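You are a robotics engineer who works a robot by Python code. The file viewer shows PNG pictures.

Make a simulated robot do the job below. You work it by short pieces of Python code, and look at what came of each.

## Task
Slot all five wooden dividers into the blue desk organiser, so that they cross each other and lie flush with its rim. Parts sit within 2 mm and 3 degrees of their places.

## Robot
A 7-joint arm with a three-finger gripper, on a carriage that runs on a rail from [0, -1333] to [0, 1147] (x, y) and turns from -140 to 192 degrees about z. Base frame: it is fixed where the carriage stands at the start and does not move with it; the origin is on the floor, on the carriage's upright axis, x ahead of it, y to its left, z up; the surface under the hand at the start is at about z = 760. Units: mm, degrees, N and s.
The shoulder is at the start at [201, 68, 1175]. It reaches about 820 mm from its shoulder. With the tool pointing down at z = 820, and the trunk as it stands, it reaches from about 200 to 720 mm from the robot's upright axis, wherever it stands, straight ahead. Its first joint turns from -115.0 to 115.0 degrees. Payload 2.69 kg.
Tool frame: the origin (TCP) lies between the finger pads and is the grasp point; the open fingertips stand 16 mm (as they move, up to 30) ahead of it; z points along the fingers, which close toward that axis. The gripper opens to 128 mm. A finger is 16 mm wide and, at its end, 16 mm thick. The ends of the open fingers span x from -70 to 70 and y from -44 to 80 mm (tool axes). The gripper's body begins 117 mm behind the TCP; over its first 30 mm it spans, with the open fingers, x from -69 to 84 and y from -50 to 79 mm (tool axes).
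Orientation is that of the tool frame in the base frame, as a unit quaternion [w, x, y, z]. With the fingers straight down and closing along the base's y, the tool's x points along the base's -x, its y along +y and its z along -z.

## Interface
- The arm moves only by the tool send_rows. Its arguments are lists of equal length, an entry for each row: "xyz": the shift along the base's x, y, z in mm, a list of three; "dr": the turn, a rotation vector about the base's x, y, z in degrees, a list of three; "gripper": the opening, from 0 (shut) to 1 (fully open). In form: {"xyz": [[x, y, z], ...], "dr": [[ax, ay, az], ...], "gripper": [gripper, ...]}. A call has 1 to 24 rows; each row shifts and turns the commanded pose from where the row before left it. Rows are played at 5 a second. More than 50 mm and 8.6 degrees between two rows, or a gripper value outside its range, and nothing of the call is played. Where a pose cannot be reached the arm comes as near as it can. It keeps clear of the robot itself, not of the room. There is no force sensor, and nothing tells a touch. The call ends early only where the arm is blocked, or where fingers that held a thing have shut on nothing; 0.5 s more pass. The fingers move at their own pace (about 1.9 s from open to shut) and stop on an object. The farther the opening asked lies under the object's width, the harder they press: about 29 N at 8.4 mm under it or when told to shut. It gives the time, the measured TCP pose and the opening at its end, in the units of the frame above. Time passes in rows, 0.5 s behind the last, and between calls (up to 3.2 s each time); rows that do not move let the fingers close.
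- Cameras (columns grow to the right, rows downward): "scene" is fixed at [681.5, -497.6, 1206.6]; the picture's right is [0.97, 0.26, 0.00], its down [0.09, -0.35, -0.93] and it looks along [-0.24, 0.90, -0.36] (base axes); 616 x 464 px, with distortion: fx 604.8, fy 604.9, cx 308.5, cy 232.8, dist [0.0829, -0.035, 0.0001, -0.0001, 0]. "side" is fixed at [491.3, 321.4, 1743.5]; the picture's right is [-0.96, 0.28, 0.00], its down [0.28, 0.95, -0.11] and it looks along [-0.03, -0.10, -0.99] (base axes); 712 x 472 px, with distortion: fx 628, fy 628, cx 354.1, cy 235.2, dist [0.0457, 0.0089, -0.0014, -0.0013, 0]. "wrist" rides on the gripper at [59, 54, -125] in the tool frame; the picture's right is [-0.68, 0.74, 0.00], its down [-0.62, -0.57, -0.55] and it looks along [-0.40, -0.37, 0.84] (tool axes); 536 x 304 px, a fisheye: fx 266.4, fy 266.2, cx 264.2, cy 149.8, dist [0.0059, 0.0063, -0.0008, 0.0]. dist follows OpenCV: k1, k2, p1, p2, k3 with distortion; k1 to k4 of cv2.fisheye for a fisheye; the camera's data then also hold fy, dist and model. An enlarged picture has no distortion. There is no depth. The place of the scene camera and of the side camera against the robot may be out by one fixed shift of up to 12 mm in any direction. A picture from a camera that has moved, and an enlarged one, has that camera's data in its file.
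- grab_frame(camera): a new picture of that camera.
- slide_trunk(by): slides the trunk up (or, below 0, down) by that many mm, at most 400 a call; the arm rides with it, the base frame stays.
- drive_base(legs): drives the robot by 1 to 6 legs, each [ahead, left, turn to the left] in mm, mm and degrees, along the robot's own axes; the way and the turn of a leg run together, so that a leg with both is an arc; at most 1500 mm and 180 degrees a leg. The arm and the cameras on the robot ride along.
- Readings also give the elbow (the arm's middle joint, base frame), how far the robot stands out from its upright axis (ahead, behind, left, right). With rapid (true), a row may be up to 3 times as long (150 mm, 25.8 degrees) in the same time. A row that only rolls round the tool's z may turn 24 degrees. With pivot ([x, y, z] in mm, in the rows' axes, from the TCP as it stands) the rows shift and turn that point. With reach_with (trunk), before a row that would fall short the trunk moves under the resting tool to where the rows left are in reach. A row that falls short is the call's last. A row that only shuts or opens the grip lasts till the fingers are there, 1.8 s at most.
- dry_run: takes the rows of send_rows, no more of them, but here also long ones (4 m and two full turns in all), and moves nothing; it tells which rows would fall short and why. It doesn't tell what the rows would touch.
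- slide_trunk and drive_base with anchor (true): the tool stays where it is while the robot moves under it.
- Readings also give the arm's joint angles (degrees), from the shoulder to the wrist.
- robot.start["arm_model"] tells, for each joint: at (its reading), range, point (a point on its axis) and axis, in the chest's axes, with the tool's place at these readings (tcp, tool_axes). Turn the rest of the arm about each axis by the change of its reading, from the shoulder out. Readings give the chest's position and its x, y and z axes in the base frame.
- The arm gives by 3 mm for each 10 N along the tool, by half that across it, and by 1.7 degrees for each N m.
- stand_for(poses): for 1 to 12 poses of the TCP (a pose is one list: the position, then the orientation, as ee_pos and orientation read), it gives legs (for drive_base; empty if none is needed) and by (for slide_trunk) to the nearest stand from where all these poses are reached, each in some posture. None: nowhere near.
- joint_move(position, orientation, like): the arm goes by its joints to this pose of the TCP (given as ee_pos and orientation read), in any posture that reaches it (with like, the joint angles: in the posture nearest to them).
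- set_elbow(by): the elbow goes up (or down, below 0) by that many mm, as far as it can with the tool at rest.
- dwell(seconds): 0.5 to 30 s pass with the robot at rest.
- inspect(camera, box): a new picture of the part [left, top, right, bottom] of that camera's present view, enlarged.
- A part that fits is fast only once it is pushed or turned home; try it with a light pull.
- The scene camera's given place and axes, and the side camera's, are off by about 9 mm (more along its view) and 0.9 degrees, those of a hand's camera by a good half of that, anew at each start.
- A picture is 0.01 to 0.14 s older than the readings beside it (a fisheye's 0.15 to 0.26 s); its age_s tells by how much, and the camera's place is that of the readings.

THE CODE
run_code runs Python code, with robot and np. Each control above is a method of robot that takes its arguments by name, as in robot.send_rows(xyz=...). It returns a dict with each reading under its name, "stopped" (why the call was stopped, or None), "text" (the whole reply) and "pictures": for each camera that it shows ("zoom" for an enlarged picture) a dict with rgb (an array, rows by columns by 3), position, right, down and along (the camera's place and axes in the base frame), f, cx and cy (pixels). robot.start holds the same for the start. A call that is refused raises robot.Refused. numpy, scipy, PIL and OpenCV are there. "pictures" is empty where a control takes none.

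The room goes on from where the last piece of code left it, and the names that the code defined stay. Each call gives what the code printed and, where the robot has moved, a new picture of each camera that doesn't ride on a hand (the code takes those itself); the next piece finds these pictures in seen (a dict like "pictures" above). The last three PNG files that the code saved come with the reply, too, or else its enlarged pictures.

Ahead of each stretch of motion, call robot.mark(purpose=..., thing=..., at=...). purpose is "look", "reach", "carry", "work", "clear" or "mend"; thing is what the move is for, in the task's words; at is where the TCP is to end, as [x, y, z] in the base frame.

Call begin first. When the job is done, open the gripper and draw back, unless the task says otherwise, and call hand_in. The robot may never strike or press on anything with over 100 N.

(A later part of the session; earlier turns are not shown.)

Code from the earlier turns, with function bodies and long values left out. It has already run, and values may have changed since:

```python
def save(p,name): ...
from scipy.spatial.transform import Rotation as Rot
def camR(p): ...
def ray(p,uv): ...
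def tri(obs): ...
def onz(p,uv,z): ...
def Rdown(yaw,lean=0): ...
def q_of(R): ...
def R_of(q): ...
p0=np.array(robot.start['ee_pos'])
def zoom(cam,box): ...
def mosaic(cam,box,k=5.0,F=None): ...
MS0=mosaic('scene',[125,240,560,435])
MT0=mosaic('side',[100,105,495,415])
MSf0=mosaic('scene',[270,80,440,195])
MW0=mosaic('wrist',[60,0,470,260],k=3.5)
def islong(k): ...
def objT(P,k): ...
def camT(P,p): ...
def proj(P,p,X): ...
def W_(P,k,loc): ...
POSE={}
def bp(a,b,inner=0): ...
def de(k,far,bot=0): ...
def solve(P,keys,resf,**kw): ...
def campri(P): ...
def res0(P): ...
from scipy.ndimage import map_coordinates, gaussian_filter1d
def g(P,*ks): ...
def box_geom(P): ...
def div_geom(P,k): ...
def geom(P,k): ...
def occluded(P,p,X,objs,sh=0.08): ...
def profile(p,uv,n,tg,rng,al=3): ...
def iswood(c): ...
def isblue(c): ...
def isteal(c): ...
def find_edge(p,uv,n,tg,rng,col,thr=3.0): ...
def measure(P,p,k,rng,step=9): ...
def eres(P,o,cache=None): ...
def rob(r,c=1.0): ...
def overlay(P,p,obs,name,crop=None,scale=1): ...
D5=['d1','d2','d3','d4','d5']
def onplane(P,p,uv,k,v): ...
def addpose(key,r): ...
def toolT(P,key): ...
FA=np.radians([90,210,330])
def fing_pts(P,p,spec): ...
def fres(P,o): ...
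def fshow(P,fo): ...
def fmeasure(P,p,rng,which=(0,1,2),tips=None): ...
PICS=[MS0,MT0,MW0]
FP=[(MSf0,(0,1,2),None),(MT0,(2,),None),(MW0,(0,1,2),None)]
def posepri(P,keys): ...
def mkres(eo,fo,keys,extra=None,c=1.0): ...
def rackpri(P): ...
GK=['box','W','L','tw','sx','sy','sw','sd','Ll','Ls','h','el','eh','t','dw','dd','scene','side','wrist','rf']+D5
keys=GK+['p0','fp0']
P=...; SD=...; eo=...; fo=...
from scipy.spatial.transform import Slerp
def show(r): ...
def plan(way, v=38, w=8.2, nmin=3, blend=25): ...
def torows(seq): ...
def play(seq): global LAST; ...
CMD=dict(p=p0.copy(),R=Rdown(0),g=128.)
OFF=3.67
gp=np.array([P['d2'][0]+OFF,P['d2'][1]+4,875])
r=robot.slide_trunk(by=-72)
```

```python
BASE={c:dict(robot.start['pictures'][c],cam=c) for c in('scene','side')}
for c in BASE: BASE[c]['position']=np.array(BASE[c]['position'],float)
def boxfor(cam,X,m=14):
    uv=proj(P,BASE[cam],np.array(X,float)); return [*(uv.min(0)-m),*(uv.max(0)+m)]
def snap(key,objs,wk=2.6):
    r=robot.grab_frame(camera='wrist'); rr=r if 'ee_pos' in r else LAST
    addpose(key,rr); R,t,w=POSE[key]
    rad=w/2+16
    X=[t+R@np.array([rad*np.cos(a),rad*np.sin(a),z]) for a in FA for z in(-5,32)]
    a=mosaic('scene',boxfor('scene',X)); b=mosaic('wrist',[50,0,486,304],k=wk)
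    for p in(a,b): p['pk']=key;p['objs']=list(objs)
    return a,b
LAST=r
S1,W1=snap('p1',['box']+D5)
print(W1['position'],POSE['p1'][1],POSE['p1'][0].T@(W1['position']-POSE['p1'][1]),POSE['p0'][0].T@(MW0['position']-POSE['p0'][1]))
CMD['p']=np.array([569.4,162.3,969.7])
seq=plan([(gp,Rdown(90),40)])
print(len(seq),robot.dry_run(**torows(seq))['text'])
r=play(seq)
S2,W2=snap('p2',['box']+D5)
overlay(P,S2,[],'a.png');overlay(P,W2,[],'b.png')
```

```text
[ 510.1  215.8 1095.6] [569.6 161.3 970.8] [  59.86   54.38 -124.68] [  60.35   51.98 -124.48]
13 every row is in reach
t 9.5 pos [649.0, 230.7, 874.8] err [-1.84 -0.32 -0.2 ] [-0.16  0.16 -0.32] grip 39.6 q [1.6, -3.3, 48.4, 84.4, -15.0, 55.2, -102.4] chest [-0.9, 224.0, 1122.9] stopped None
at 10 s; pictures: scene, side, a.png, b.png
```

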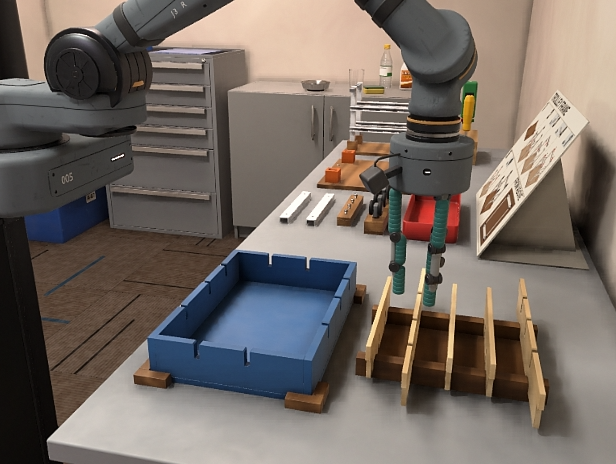

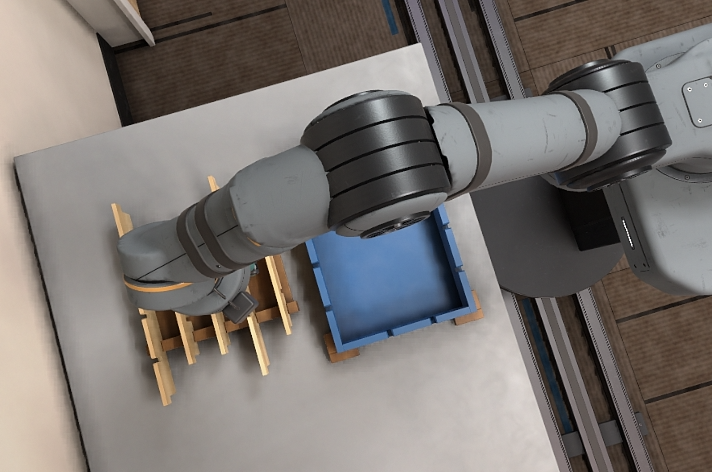

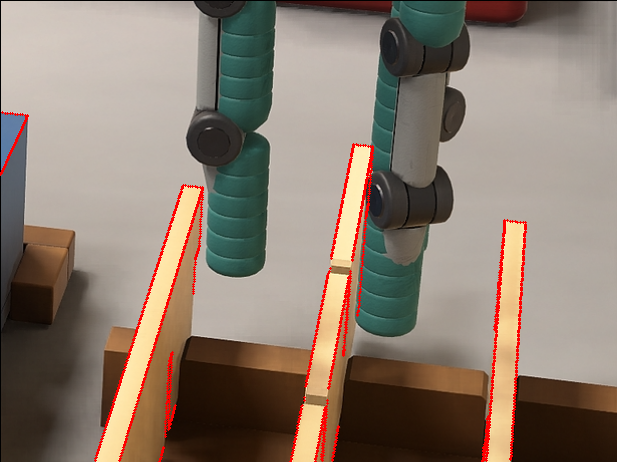

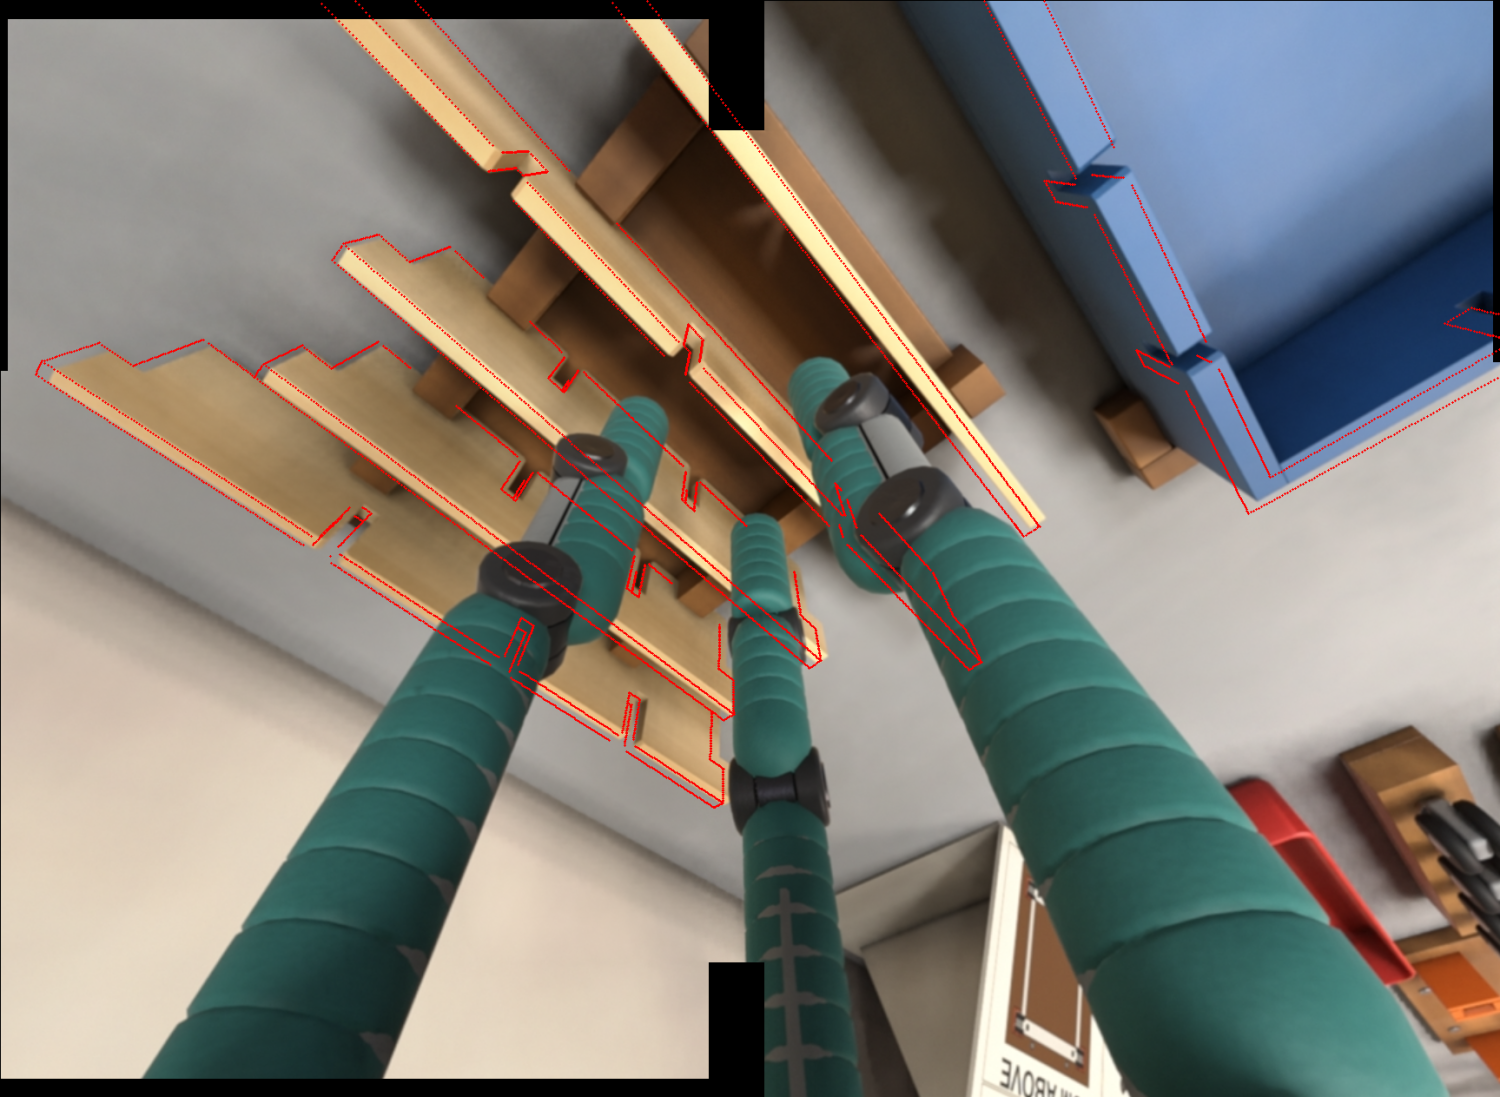

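```python
RAW={}
for k,p in [('p0',MW0),('p1',W1),('p2',W2)]:
    R,t,w=POSE[k]; RAW[k]=(R,t,camR(p),p['position'].copy())
    print(k,R.T@(p['position']-t),np.round(Rot.from_matrix(R.T@camR(p)).as_rotvec(degrees=True),3).tolist())
MR=Rot.from_matrix([v[0].T@v[2] for v in RAW.values()]).mean().as_matrix(); MT=np.array([59.2,54,-125.])
def fixwrist(k,p):
    R,t,Rc,oc=RAW[k]; Rm=Rot.from_matrix([R,Rc@MR.T]).mean().as_matrix(); tm=(t+oc-Rm@MT)/2
    POSE[k]=(Rm,tm,POSE[k][2]); p['_R']=Rm@MR; p['position']=tm+Rm@MT
for k,p in [('p0',MW0),('p1',W1),('p2',W2)]: fixwrist(k,p)
def posepri(P,keys):
    r=[]
    for k in keys:
        if k in POSE: r.append(P[k]/[.7,.7,.7,.12,.12,.12])
        if k[0]=='f' and k[1:] in POSE:
            w=POSE[k[1:]][2]; r.append([(P[k][0]-w/2-8)/.7,(P[k][1]-16)/.5 if w>126 else (P[k][1]-28)/5,P[k][2]/2])
    return np.concatenate(r) if r else np.zeros(0)
PICS=[MS0,MT0,MW0,W1,W2]
FP=[(MSf0,(0,1,2),None),(MW0,(0,1,2),()),(S1,(0,1,2),None),(W1,(0,1,2),()),(S2,(0,2),None),(W2,(0,1,2),())]
for rng,frng,c in [(22,30,15),(10,15,4),(5,8,2)]:
    keys=['p1','p2','fp1','fp2']
    eo=[o for o in (measure(P,p,k,rng) for p in [W1,W2] for k in p['objs']) if o]
    fo=[fmeasure(P,p,frng,w,t) for p,w,t in FP[2:]]
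    P,SD,s=solve(P,keys,mkres(eo,fo,keys,None,c),max_nfev=12)
    print(np.sqrt(np.mean(s.fun**2)),[P[k] for k in keys])
keys=GK+['p0','fp0','p1','p2','fp1','fp2']
def gpri(P): return np.concatenate([rackpri(P),[(P['L'][0]-300)/.1]])
for rng,frng,c in [(4,8,1.5),(3,6,.8)]:
    eo=[o for o in (measure(P,p,k,rng) for p in PICS for k in p['objs']) if o]
    fo=[fmeasure(P,p,frng,w,t) for p,w,t in FP]
    P,SD,s=solve(P,keys,mkres(eo,fo,keys,gpri,c),max_nfev=15)
    print(len(s.fun),np.sqrt(np.mean(s.fun**2)))
for k in keys: print(k,P[k],SD[k])
fshow(P,fo)
for k in ['p0','p1','p2']: print(toolT(P,k)[1])
overlay(P,W2,fo+eo,'b.png')
```

```text
p0 [  60.35   51.98 -124.48] [-16.985, -38.268, 127.935]
p1 [  59.86   54.38 -124.68] [-17.049, -38.292, 127.92]
p2 [  60.16   54.42 -125.28] [-16.725, -38.312, 127.96]
3.6888650894393002 [array([-0.7 , -2.22, -1.08,  0.66,  0.21, -0.02]), array([ 0.89, -0.18,  0.84, -0.23, -0.15, -1.04]), array([72.26, 14.08,  1.29]), array([27.91, 30.86, -2.6 ])]
0.8677073197615687 [array([-0.39, -0.06, -1.09, -0.11,  0.17, -0.04]), array([ 1.37, -0.82,  1.32, -0.11, -0.05, -1.05]), array([72.23, 14.82,  1.59]), array([27.73, 30.99, -0.01])]
0.6071492593607948 [array([-0.47,  0.06, -1.06, -0.14,  0.14, -0.04]), array([ 1.39, -0.84,  1.32, -0.11, -0.04, -1.05]), array([72.4 , 14.95,  0.79]), array([27.89, 30.91,  0.33])]
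6126 0.323192223753285
6140 0.26195755073799093
box [434.73 226.04 818.57   0.15] [0.42 0.49 0.56 0.08]
W [210.03] [0.09]
L [300.01] [0.1]
tw [9.95] [0.02]
sx [-40.02  25.01] [0.07 0.06]
sy [-60.05  20.06  85.03] [0.11 0.1  0.11]
sw [7.07] [0.09]
sd [20.46] [0.17]
Ll [298.96] [0.2]
Ls [209.03] [0.16]
h [51.74] [0.12]
el [10.05] [0.08]
eh [19.62] [0.11]
t [6.04] [0.02]
dw [6.73] [0.09]
dd [26.49] [0.19]
scene [  0.32   7.05 -16.24   0.39   0.52  -0.21] [1.09 0.56 0.57 0.01 0.08 0.03]
side [-6.19 -2.53 14.66  0.06 -0.02  0.15] [0.78 1.05 0.63 0.06 0.04 0.08]
wrist [-2.2   5.41  5.89 -0.28 -0.06 -0.21] [0.22 0.29 0.34 0.07 0.07 0.05]
rf [7.88] [0.04]
d1 [598.77 226.44 820.58 -89.87   0.12   0.  ] [0.41 0.43 0.56 0.08 0.07 0.02]
d2 [646.8  226.55 820.59 -89.86   0.1    0.  ] [0.41 0.44 0.56 0.08 0.06 0.02]
d3 [694.83 226.72 820.59  90.15  -0.05   0.  ] [0.42 0.45 0.56 0.09 0.07 0.02]
d4 [742.85 226.83 820.58 -89.86   0.13   0.  ] [0.42 0.47 0.56 0.08 0.07 0.02]
d5 [790.88 226.92 820.55  90.15  -0.17  -0.  ] [0.42 0.5  0.56 0.08 0.07 0.02]
p0 [ 0.48  0.11 -0.14 -0.03 -0.07  0.37] [0.41 0.43 0.41 0.07 0.06 0.07]
fp0 [72.04 16.33  1.78] [0.16 0.38 0.7 ]
p1 [-0.13  0.31 -1.31 -0.03 -0.07  0.35] [0.41 0.43 0.41 0.07 0.06 0.07]
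p2 [-0.42 -0.29  1.55 -0.08 -0.04 -0.69] [0.42 0.43 0.41 0.07 0.07 0.07]
fp1 [72.08 15.62  1.33] [0.16 0.38 0.77]
fp2 [27.71 32.24  0.31] [0.27 0.49 1.28]
scene p0 [(0, -1, 0.7), (0, 0, -0.3), (0, 1, -0.6), (1, -1, -0.6), (1, 0, 0.0), (1, 1, 0.4), (2, -1, 0.6), (2, 0, -0.2), (2, 1, -0.1)]
wrist p0 [(0, -1, -0.3), (0, 1, 4.4), (1, -1, -0.5), (1, 1, 0.3), (2, -1, 1.6), (2, 1, 0.1)]
scene p1 [(0, -1, 0.3), (0, 0, 0.2), (0, 1, -0.4), (1, -1, -0.6), (1, 0, 0.5), (1, 1, -0.2), (2, -1, -0.3), (2, 0, -0.0), (2, 1, -0.3)]
wrist p1 [(0, -1, -0.7), (0, 1, -0.3), (1, -1, 0.1), (1, 1, 0.1), (2, -1, 4.9), (2, 1, 0.2)]
scene p2 [(0, -1, 2.8), (0, 0, -0.6), (0, 1, -3.0), (2, -1, 6.1), (2, 0, 0.4), (2, 1, -5.9)]
wrist p2 [(0, -1, -3.1), (0, 1, 8.0), (1, -1, -0.6), (1, 1, 0.8), (2, -1, 0.6), (2, 1, -0.7)]
[ 568.63  162.72 1040.8 ]
[569.2  161.83 969.34]
[648.42 229.85 876.47]
at 10 s; pictures: b.png
```

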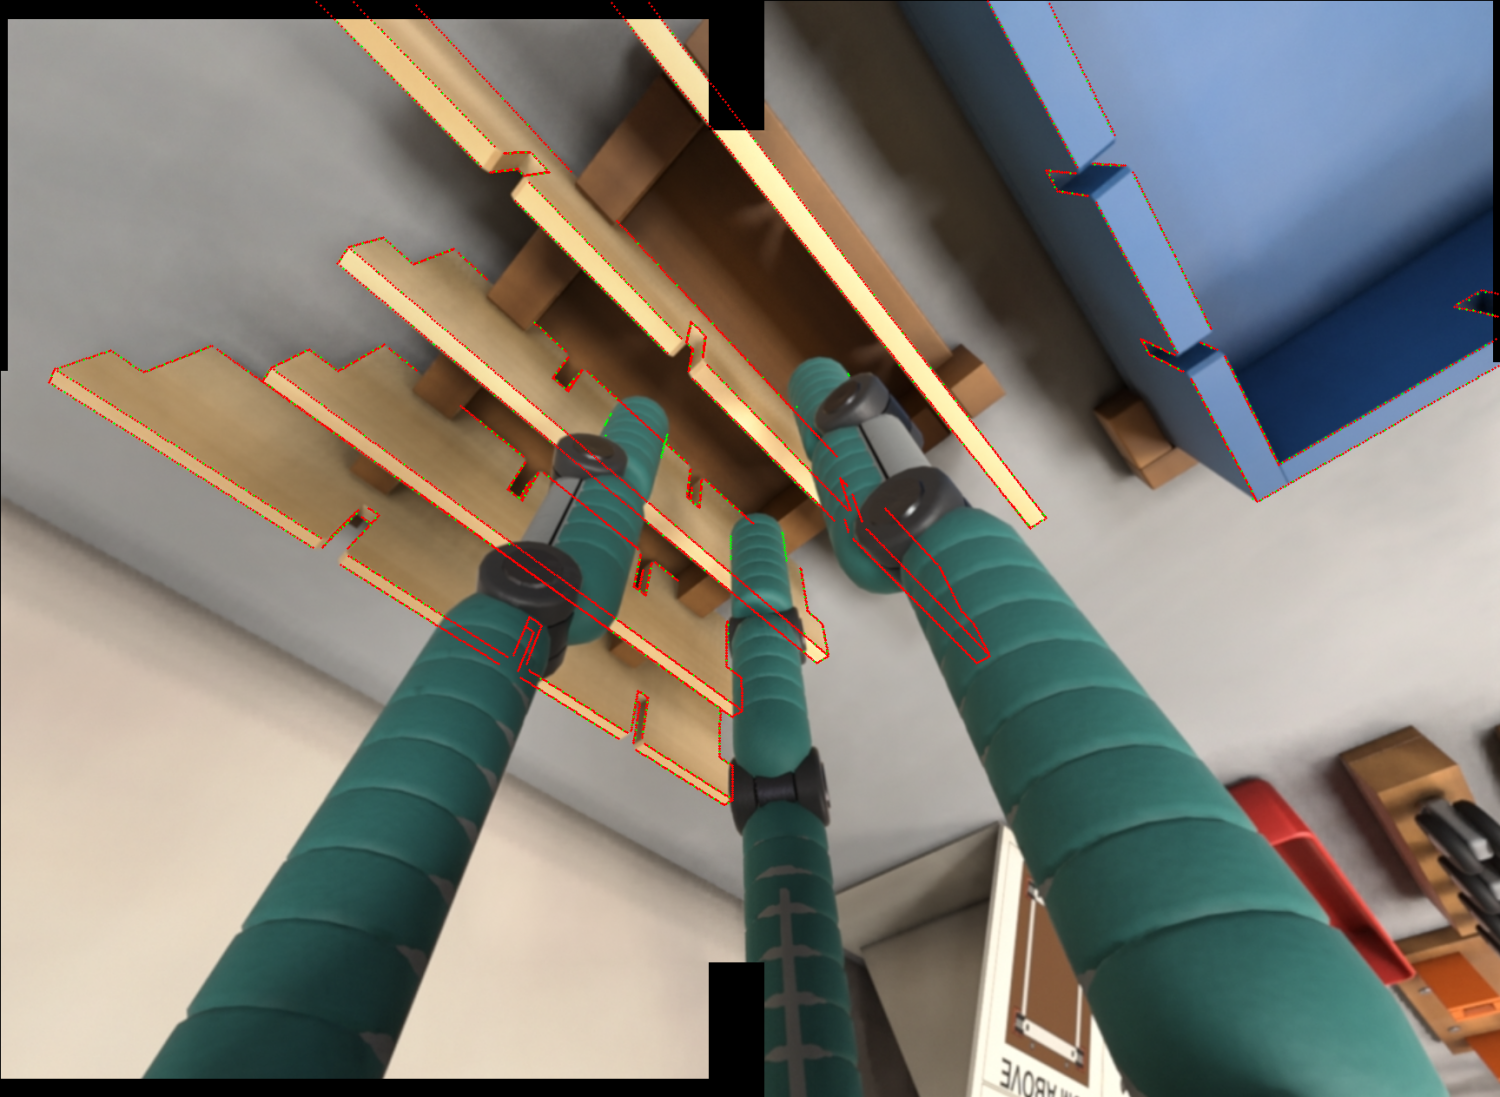

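```python
def rv(R): return Rot.from_matrix(R).as_rotvec(degrees=True)
def tocmd(key,p,R):
    Ra,ta=toolT(P,key); c=CMDAT[key]
    return c[0]+np.array(p)-ta, R@Ra.T@c[1]
CMDAT={'p2':(CMD['p'].copy(),CMD['R'].copy())}
print(rv(toolT(P,'p2')[0]@Rdown(90).T),rv(toolT(P,'p1')[0]@Rdown(0).T))
pc,Rc=tocmd('p2',[P['d2'][0]+OFF,P['d2'][1]+4,826.6],Rdown(90.14))
print(pc,rv(Rc@Rdown(90).T))
robot.mark(purpose='reach',thing='first long wooden divider',at=[650.5,230.5,826.6])
seq=plan([(pc,Rc,36)],v=18)+[(pc,Rc,0)]
r=play(seq)
def snap(key,objs,wk=2.6,extra=()):
    addpose(key,LAST); R,t,w=POSE[key]; rad=w/2+16
    P['f'+key][1]=31.5 if w<60 else P['f'+key][1]
    X=[t+R@np.array([rad*np.cos(a),rad*np.sin(a),z]) for a in FA for z in(-5,32)]+list(extra)
    a=mosaic('scene',boxfor('scene',X)); b=mosaic('wrist',[50,0,486,304],k=wk)
    for p in(a,b): p['pk']=key;p['objs']=list(objs)
    RAW[key]=(R,t,camR(b),b['position'].copy()); fixwrist(key,b); CMDAT[key]=(CMD['p'].copy(),CMD['R'].copy())
    return a,b
def corners(k): return W_(P,k,geom(P,k)[0].reshape(-1,3))
def track(key,pics,free,sched=((18,12),(9,4),(5,1.5),(3,.8))):
    global P,eo
    keys=[key]+list(free); P0=dict(P)
    def pri(Q): return np.concatenate([Q[key]/[2,2,2,.5,.5,1]]+[(Q[k]-P0[k])/np.array([4,4,4,2,3,2])[:len(Q[k])] for k in free])
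    for rng,c in sched:
        eo=[o for o in (measure(P,p,k,rng if (p['cam']=='wrist' or k in free) else min(rng,4)) for p in pics for k in p['objs']) if o]
        def f(Q):
            ca={}; return np.concatenate([rob(eres(Q,o,ca),c)/1.5 for o in eo]+[pri(Q)])
        P,SD,s=solve(P,keys,f,max_nfev=15)
    print(' '.join('%s/%s:%d,%.2f'%(o['p']['cam'],o['k'],len(o['m']),np.median(np.abs(eres(P,o)))) for o in eo))
    R,t=toolT(P,key); print('tool',t,'minus cmd',t-CMDAT[key][0],rv(R@CMDAT[key][1].T),'minus read',P[key],'sd',SD[key])
    for k in free:
        Ro,to=objT(P,k); print(k,P[k],'sd',SD[k],'in hand',R.T@(to-t),'u',(R.T@Ro)[:,0]*57.3,'w',(R.T@Ro)[:,2]*57.3)
S3,W3=snap('p3',['box']+D5,extra=corners('d2'))
P['p3'][5]=-.6
track('p3',[S3,W3],['d2'])
overlay(P,S3,eo,'a.png');overlay(P,W3,eo,'b.png')
```

```text
[-0.31  0.09 -1.04] [-0.01  0.    0.25]
[652.9  231.72 825.13] [ 0.31 -0.09  1.18]
t 11.7 pos [651.5, 232.5, 823.9] err [-1.4   0.78 -1.23] [-0.23  0.33 -0.04] grip 13.1 q [1.8, -3.5, 55.5, 83.6, -12.2, 47.9, -102.0] chest [-1.2, 224.0, 1122.9] stopped None
scene/box:5,0.72 scene/d1:157,0.29 scene/d2:165,0.33 scene/d3:158,0.41 wrist/box:172,0.47 wrist/d1:116,0.30 wrist/d2:137,0.29 wrist/d3:114,0.17 wrist/d4:130,0.19 wrist/d5:207,0.29
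tool [651.4  231.42 822.88] minus cmd [-1.49 -0.3  -2.25] [-0.21  0.25  0.19] minus read [ 0.43 -0.04 -0.86  0.03 -0.07  0.34] sd [0.03 0.04 0.03 0.02 0.02 0.01]
d2 [647.45 226.44 820.65 -89.83  -0.01   0.12] sd [0.04 0.08 0.21 0.03 0.08 0.1 ] in hand [4.89 4.07 2.23] u [57.29  1.19  0.01] w [  0.01   0.15 -57.3 ]
at 12 s; pictures: scene, side, a.png, b.png
```

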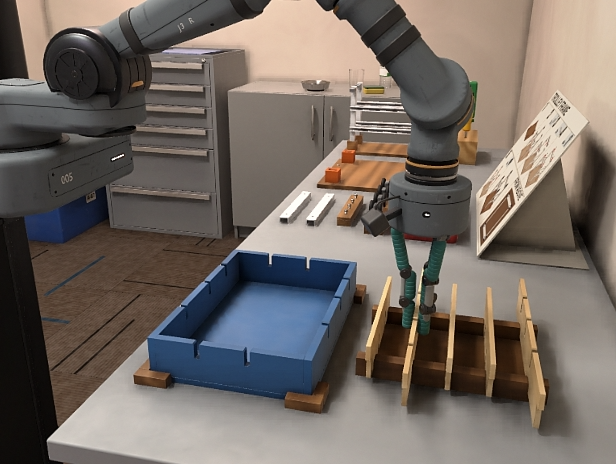

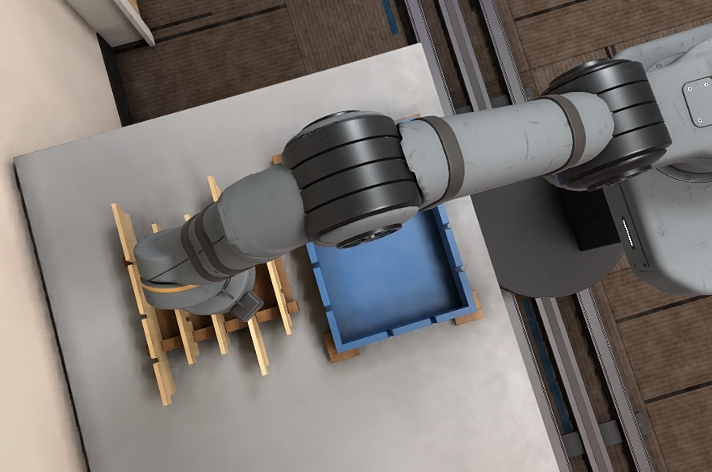

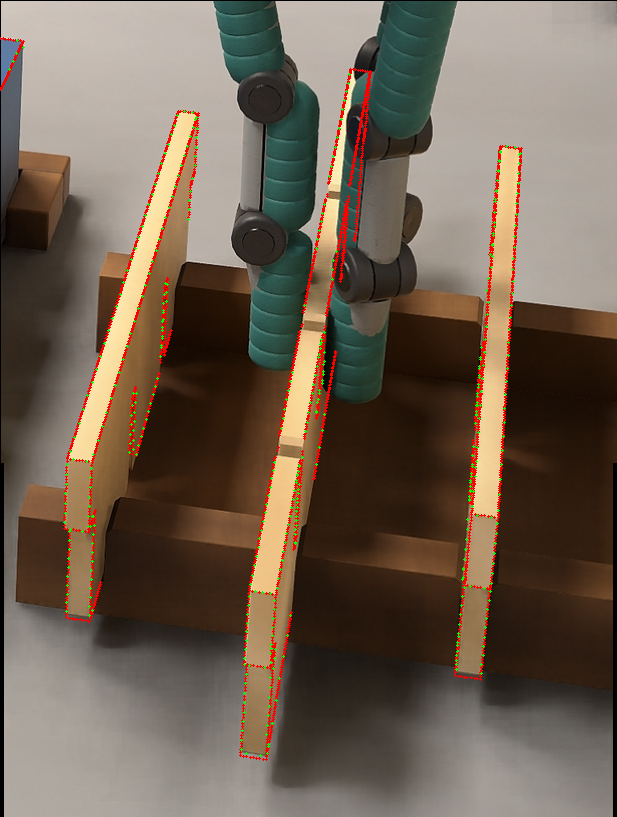

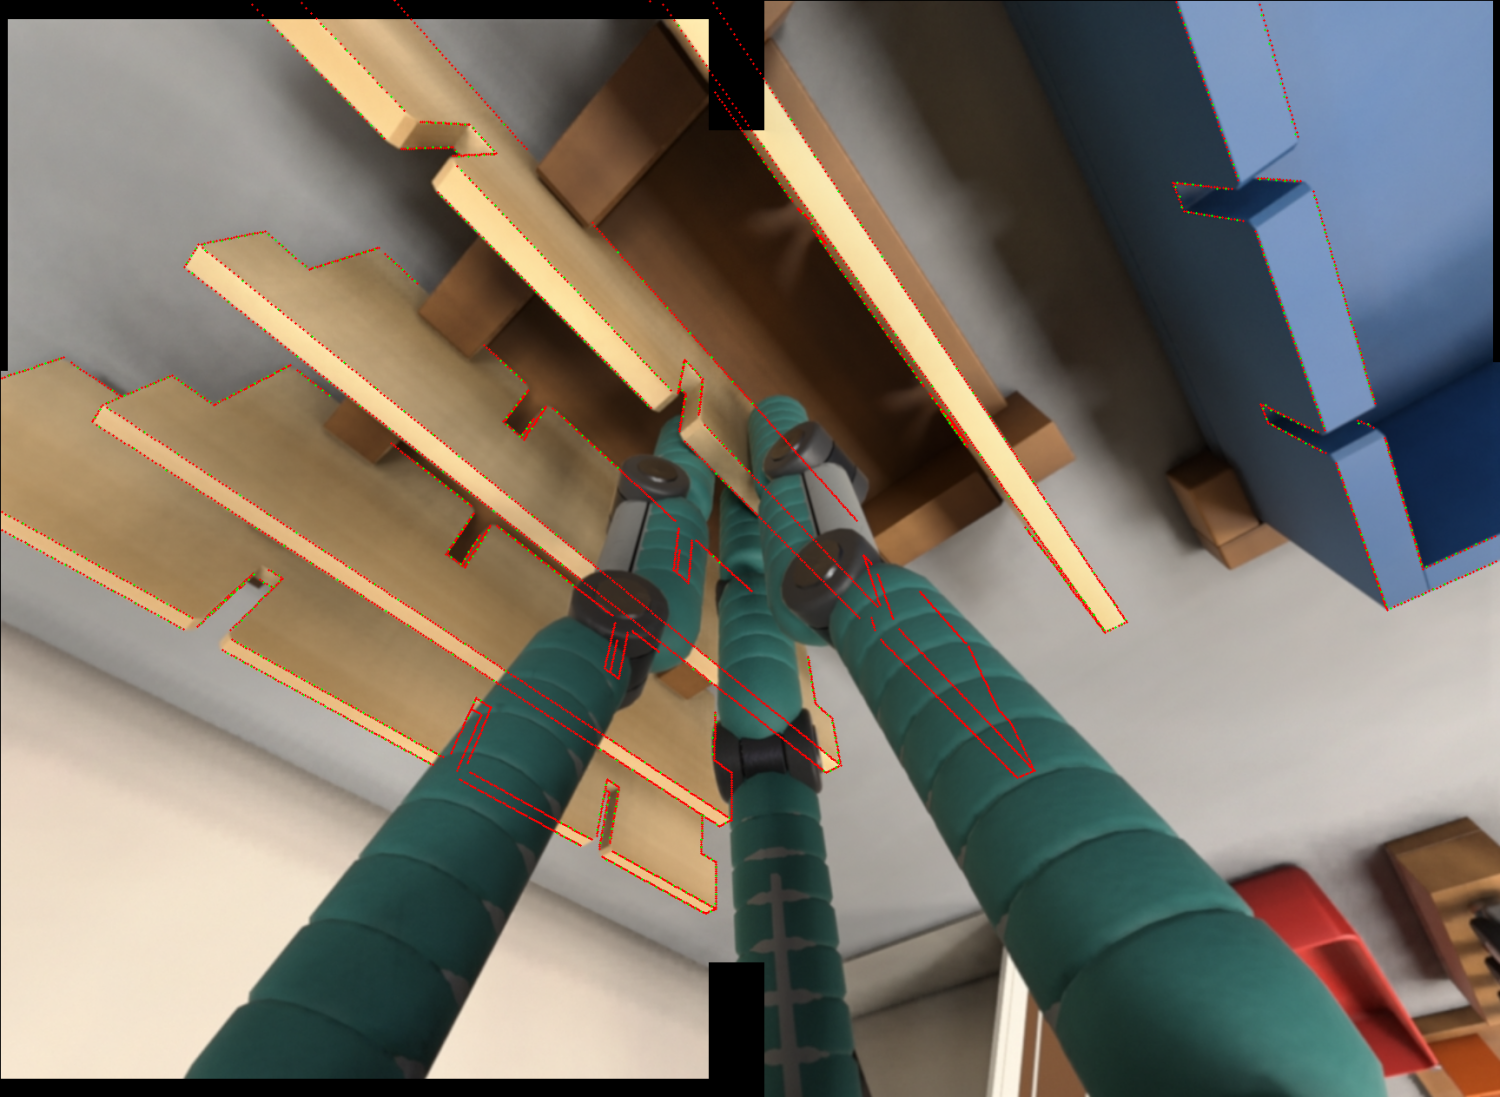

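```python
P['d2r']=P['d2'].copy(); P['d2']=np.array([646.8,226.55,820.59,-89.86,.1,0])
O3=['box','d1','d2r','d3','d4','d5']
S3,W3=snap('p3',O3,extra=corners('d2r'))
track('p3',[S3,W3],['d2r'])
PICS=[MS0,MT0,MW0,W1,W3,S3]
FP=[(MSf0,(0,1,2),None),(MW0,(0,1,2),()),(S1,(0,1,2),None),(W1,(0,1,2),()),(S3,(0,2),None)]
keys=GK+['p0','fp0','p1','p3','fp1','fp3','d2r']
for rng,frng,c in [(4,10,1.5),(3,6,.8)]:
    eo=[o for o in (measure(P,p,k,rng) for p in PICS for k in p['objs']) if o]
    fo=[fmeasure(P,p,frng,w,t) for p,w,t in FP]
    P,SD,s=solve(P,keys,mkres(eo,fo,keys,gpri,c),max_nfev=15)
for k in ['box','wrist']+D5+['p0','fp0','p1','p3','fp1','fp3','d2r']: print(k,P[k])
fshow(P,fo)
def inhand(key,k):
    R,t=toolT(P,key); Ro,to=objT(P,k); return R.T@Ro,R.T@(to-t)
Hh=inhand('p3','d2r'); print(Hh[0]*57.3,Hh[1],toolT(P,'p3')[1],rv(toolT(P,'p3')[0]@Rdown(90).T))
c=CMD['p']
way=[(c+[-.6,0,30],Rdown(90.2),0),(c+[-.6,0,72],Rdown(90.2),0),([520,226,910],Rdown(0),0),([392.2,221.3,895],Rdown(-90),0),([392.2,221.3,882],Rdown(-90),0)]
print(robot.dry_run(**torows(way))['text'])
```

```text
scene/box:5,0.66 scene/d1:158,0.29 scene/d2r:162,0.36 scene/d3:158,0.36 wrist/box:172,0.47 wrist/d1:116,0.29 wrist/d2r:137,0.28 wrist/d3:113,0.18 wrist/d4:130,0.18 wrist/d5:207,0.29
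tool [651.4  231.42 822.88] minus cmd [-1.49 -0.3  -2.25] [-0.21  0.25  0.19] minus read [ 0.43 -0.05 -0.86  0.03 -0.07  0.34] sd [0.03 0.04 0.03 0.02 0.02 0.01]
d2r [647.46 226.44 820.59 -89.83  -0.02   0.1 ] sd [0.05 0.08 0.21 0.03 0.08 0.11] in hand [4.89 4.05 2.28] u [57.29  1.2  -0.  ] w [ -0.01   0.14 -57.3 ]
box [434.68 226.56 819.32  -0.08]
wrist [-2.65  5.32  6.12 -0.31  0.04 -0.28]
d1 [598.69 226.31 821.24 -90.1    0.17   0.  ]
d2 [646.74 226.26 821.24 -90.09   0.12  -0.  ]
d3 [694.79 226.22 821.25  89.92  -0.02  -0.  ]
d4 [742.81 226.12 821.24 -90.09   0.11  -0.  ]
d5 [790.84 225.99 821.22  89.92  -0.16   0.  ]
p0 [ 0.21  0.11  0.61 -0.   -0.04  0.05]
fp0 [72.05 16.35  1.57]
p1 [-0.41  0.31 -0.58  0.01 -0.05  0.03]
p3 [ 0.16 -0.28  0.05 -0.02 -0.06 -0.  ]
fp1 [72.05 15.64  1.27]
fp3 [14.13 27.86  0.21]
d2r [647.42 226.24 821.29 -90.06  -0.04   0.12]
scene p0 [(0, -1, 0.2), (0, 0, -0.4), (0, 1, -0.2), (1, -1, -0.4), (1, 0, 0.2), (1, 1, -0.2), (2, -1, 0.7), (2, 0, -0.4), (2, 1, -0.3)]
wrist p0 [(0, -1, -0.3), (0, 1, 3.3), (1, -1, -0.1), (1, 1, -0.2), (2, -1, 1.6), (2, 1, 0.5)]
scene p1 [(0, -1, -0.2), (0, 0, 0.1), (0, 1, -0.1), (1, -1, -0.2), (1, 0, 0.7), (1, 1, -0.7), (2, -1, -0.4), (2, 0, -0.1), (2, 1, -0.3)]
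wrist p1 [(0, -1, -0.5), (0, 1, -1.2), (1, -1, 0.3), (1, 1, -0.3), (2, -1, 2.0), (2, 1, 0.3)]
scene p3 [(0, -1, 0.0), (0, 0, -2.0), (2, -1, 8.6), (2, 0, 1.2), (2, 1, -0.0)]
[[ 57.29   1.08   0.06]
 [  1.08 -57.29   0.13]
 [  0.06  -0.13 -57.3 ]] [4.88 3.79 2.51] [651.13 231.18 823.79] [0.06 0.16 1.02]
every row is in reach
at 12 s; pictures: scene, side, 122_zoom.png, 123_zoom.png, 124_zoom.png
```

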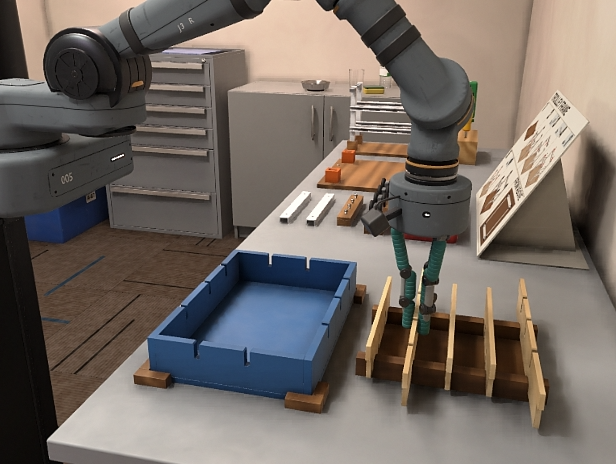

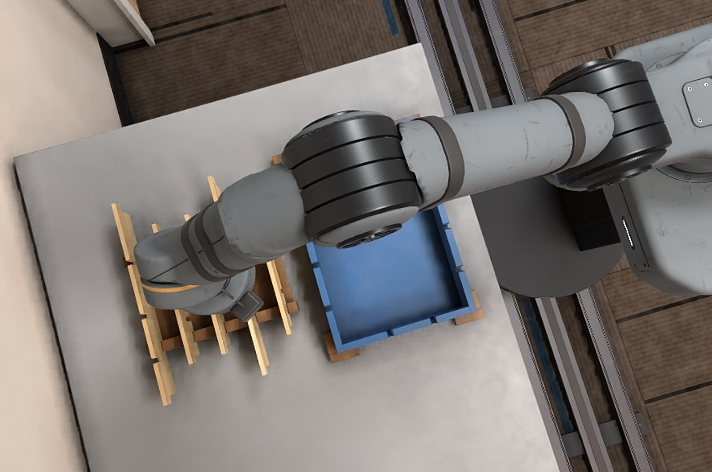

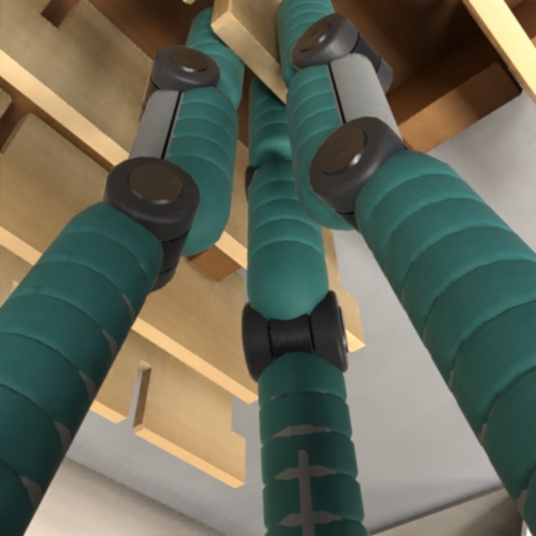

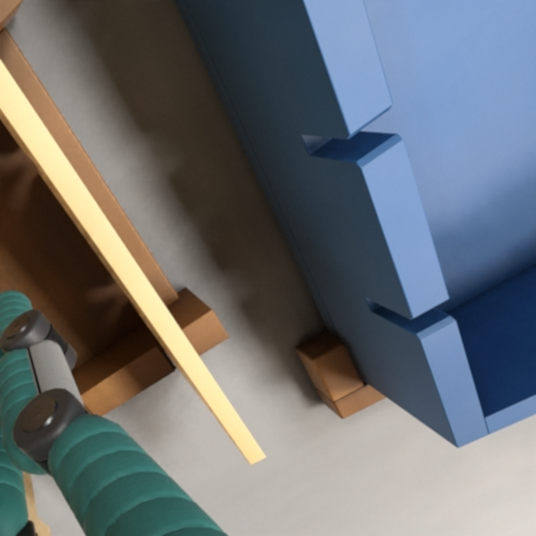

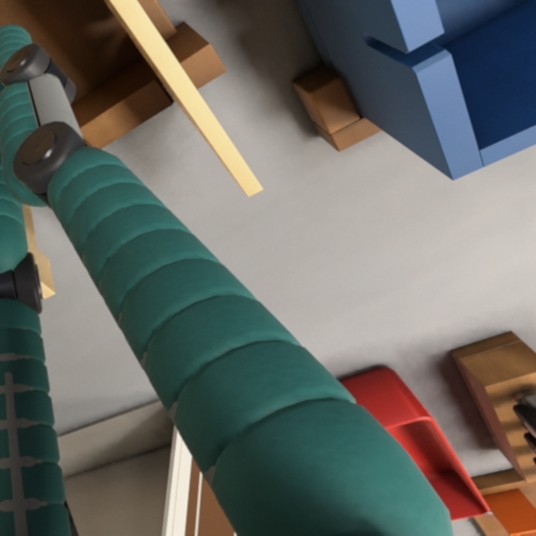

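```python
CMD['p']=CMD['p']+[-1.3,-.4,-.9]
c=CMD['p'].copy()
robot.mark(purpose='carry',thing='first long wooden divider',at=[391.0,221.7,821.5])
way=[(c+[-.7,0,6],Rdown(90.1),0),(c+[-.7,0,66],Rdown(90.1),0),(c+[-14,0,82],Rdown(82),0),([520,226,910],Rdown(0),0),([400,222,900],Rdown(-83),0),([391,221.7,890],Rdown(-90.08),0),([391,221.7,881],Rdown(-90.08),0)]
seq=plan(way,v=24); print(len(seq))
r=play(seq)
```

```text
27
t 18.4 pos [391.0, 222.2, 880.0] err [ 0.   0.5 -1. ] [0.   0.   0.08] grip 12.8 q [-47.7, 75.2, 23.7, 137.8, -5.4, 21.4, 57.1] chest [-1.3, 224.0, 1122.6] stopped None
at 18 s; pictures: scene, side
```

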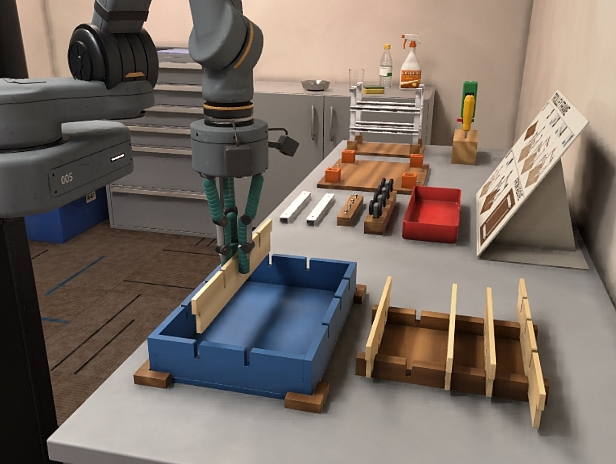

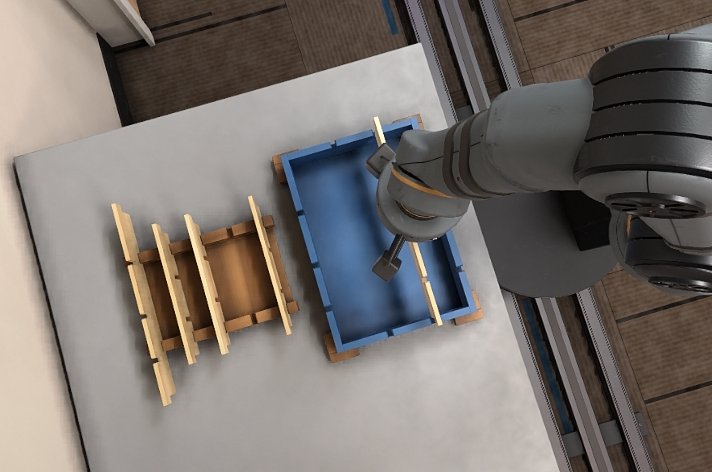

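```python
def setheld(k,key,H):
    R,t=toolT(P,key); y,pi,ro=Rot.from_matrix(R@H[0]).as_euler('ZYX',degrees=True); P[k]=np.array([*(t+R@H[1]),y,ro,pi])
def sidesnap(objs,X):
    p=mosaic('side',boxfor('side',X,10)); p['objs']=list(objs); return p
O=['box','d1','d2h','d3','d4','d5']
addpose('p4',LAST); setheld('d2h','p4',(np.diag([1.,-1,-1]),Hh[1]))
X=np.vstack([corners('d2h'),corners('box')])
S4,W4=snap('p4',O,extra=X); T4=sidesnap(O,X)
track('p4',[S4,W4,T4],['d2h'],sched=((12,8),(7,3),(4,1.5),(3,.8)))
overlay(P,S4,eo,'a.png');overlay(P,W4,eo,'b.png');overlay(P,T4,eo,'c.png')
```

```text
scene/box:513,0.16 scene/d1:24,0.10 scene/d2h:179,0.18 wrist/box:417,0.16 wrist/d1:16,0.49 wrist/d2h:106,0.37 side/box:569,0.10 side/d1:65,0.03 side/d2h:138,0.23
tool [390.89 221.91 881.79] minus cmd [-0.11  0.21  0.79] [0.01 0.48 0.01] minus read [-0.08  0.3   1.65 -0.02  0.47 -0.01] sd [0.06 0.1  0.05 0.04 0.03 0.01]
d2h [394.37 226.78 879.53  90.     0.38  -0.03] sd [0.04 0.1  0.09 0.02 0.09 0.05] in hand [4.88 3.5  2.23] u [57.3  -0.07 -0.02] w [ -0.02  -0.1  -57.3 ]
at 18 s; pictures: a.png, b.png, c.png
```

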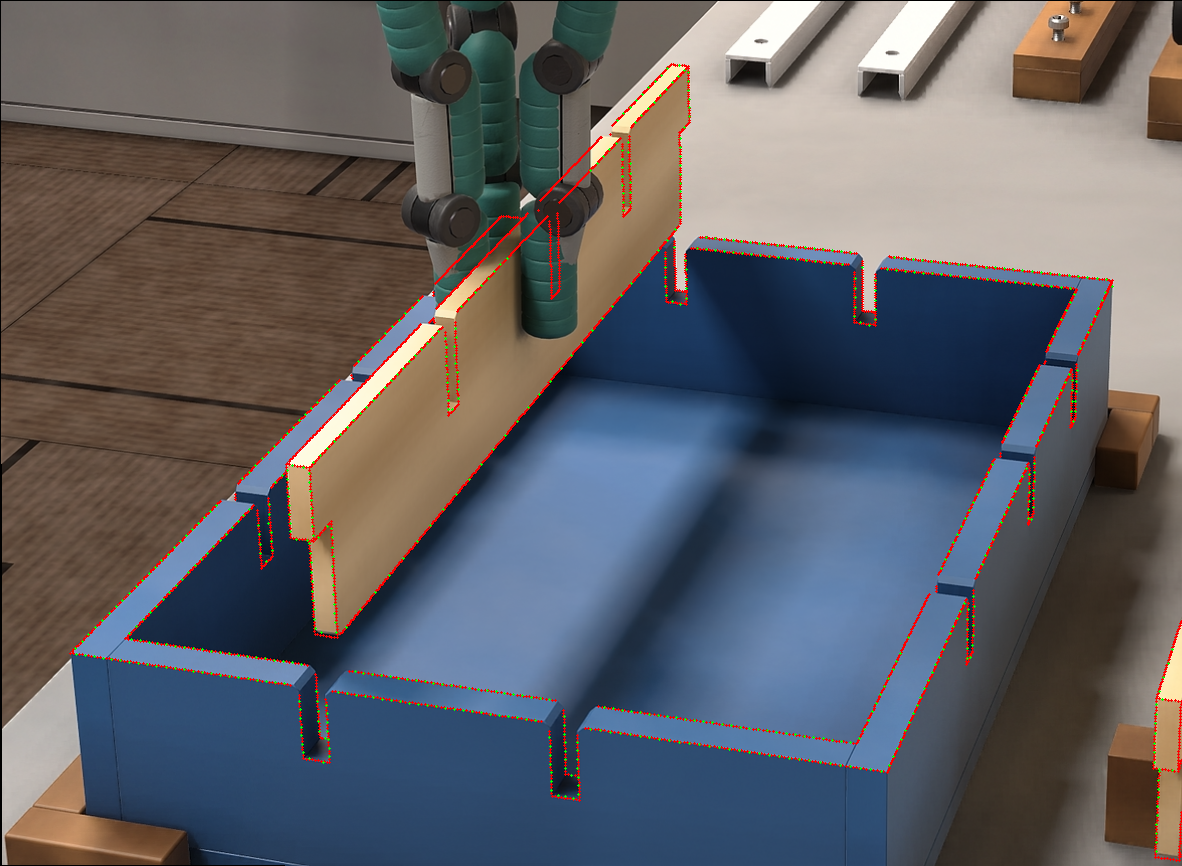

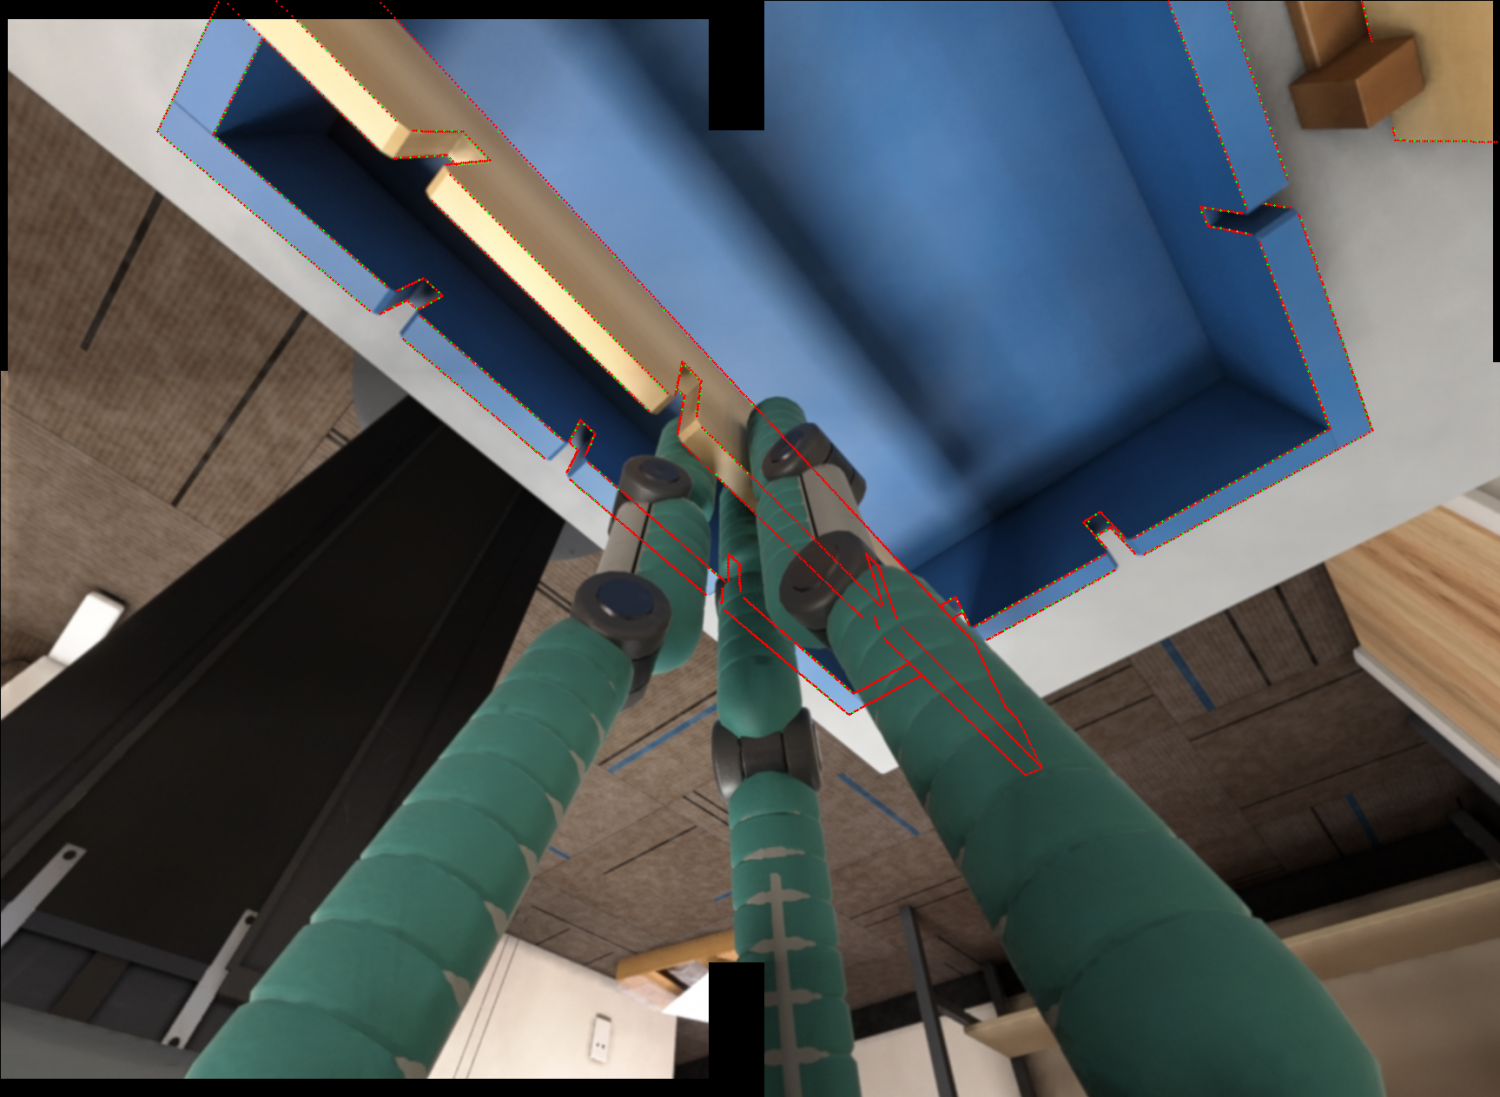

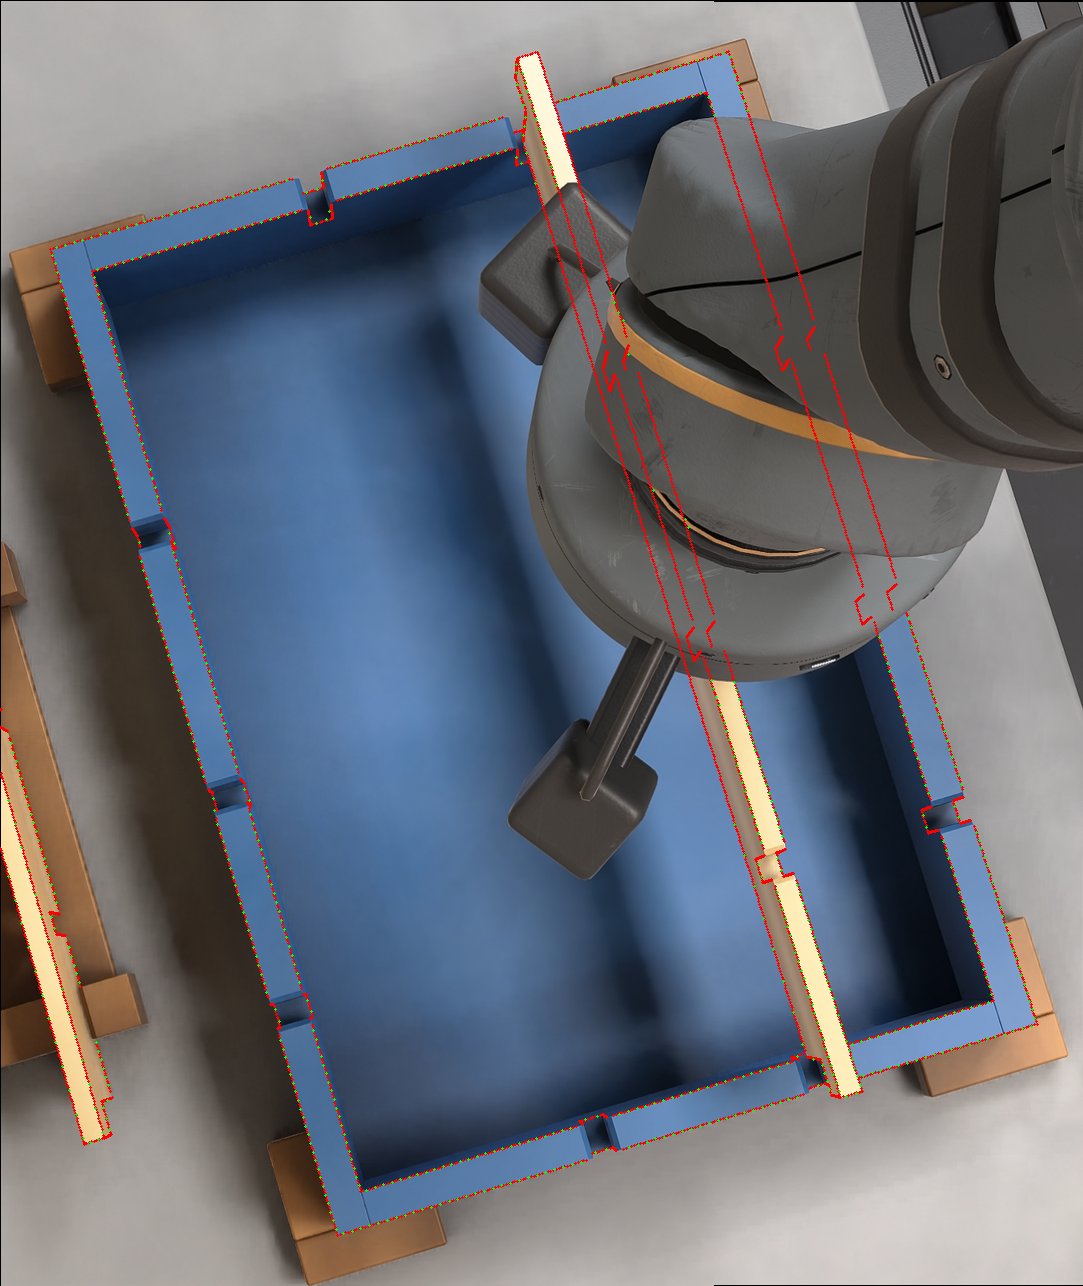

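```python
def target(kind,i,dz=0):
    Rb,tb=objT(P,'box')
    if kind=='L': return Rb@Rot.from_euler('z',90,degrees=True).as_matrix(),tb+Rb@[P['sx'][i],0,dz]
    return Rb,tb+Rb@[0,P['sy'][i],dz]
def err(k,kind,i):
    Rt,tt=target(kind,i); Ro,to=objT(P,k); print('ERR',k,'pos',to-tt,'rot',rv(Ro@Rt.T)); return to-tt,rv(Ro@Rt.T)
def cmdfor(key,k,kind,i,dz):
    H=inhand(key,k); Rt,tt=target(kind,i,dz); R=Rt@H[0].T; return tocmd(key,tt-R@H[1],R)
err('d2h','L',0)
Hh=inhand('p4','d2h')
a=cmdfor('p4','d2h','L',0,55); b=cmdfor('p4','d2h','L',0,35)
r=play(plan([(*a,0),(*b,0)],v=10))
```

```text
ERR d2h pos [-0.3   0.17 60.21] rot [0.03 0.38 0.08]
t 19.6 pos [391.1, 221.7, 856.6] err [-0.18  0.16  0.83] [-0.05  0.13  0.08] grip 12.8 q [-52.1, 80.1, 29.9, 136.0, -3.9, 15.9, 58.0] chest [0.5, 223.6, 1122.6] stopped None
at 20 s; pictures: scene, side
```

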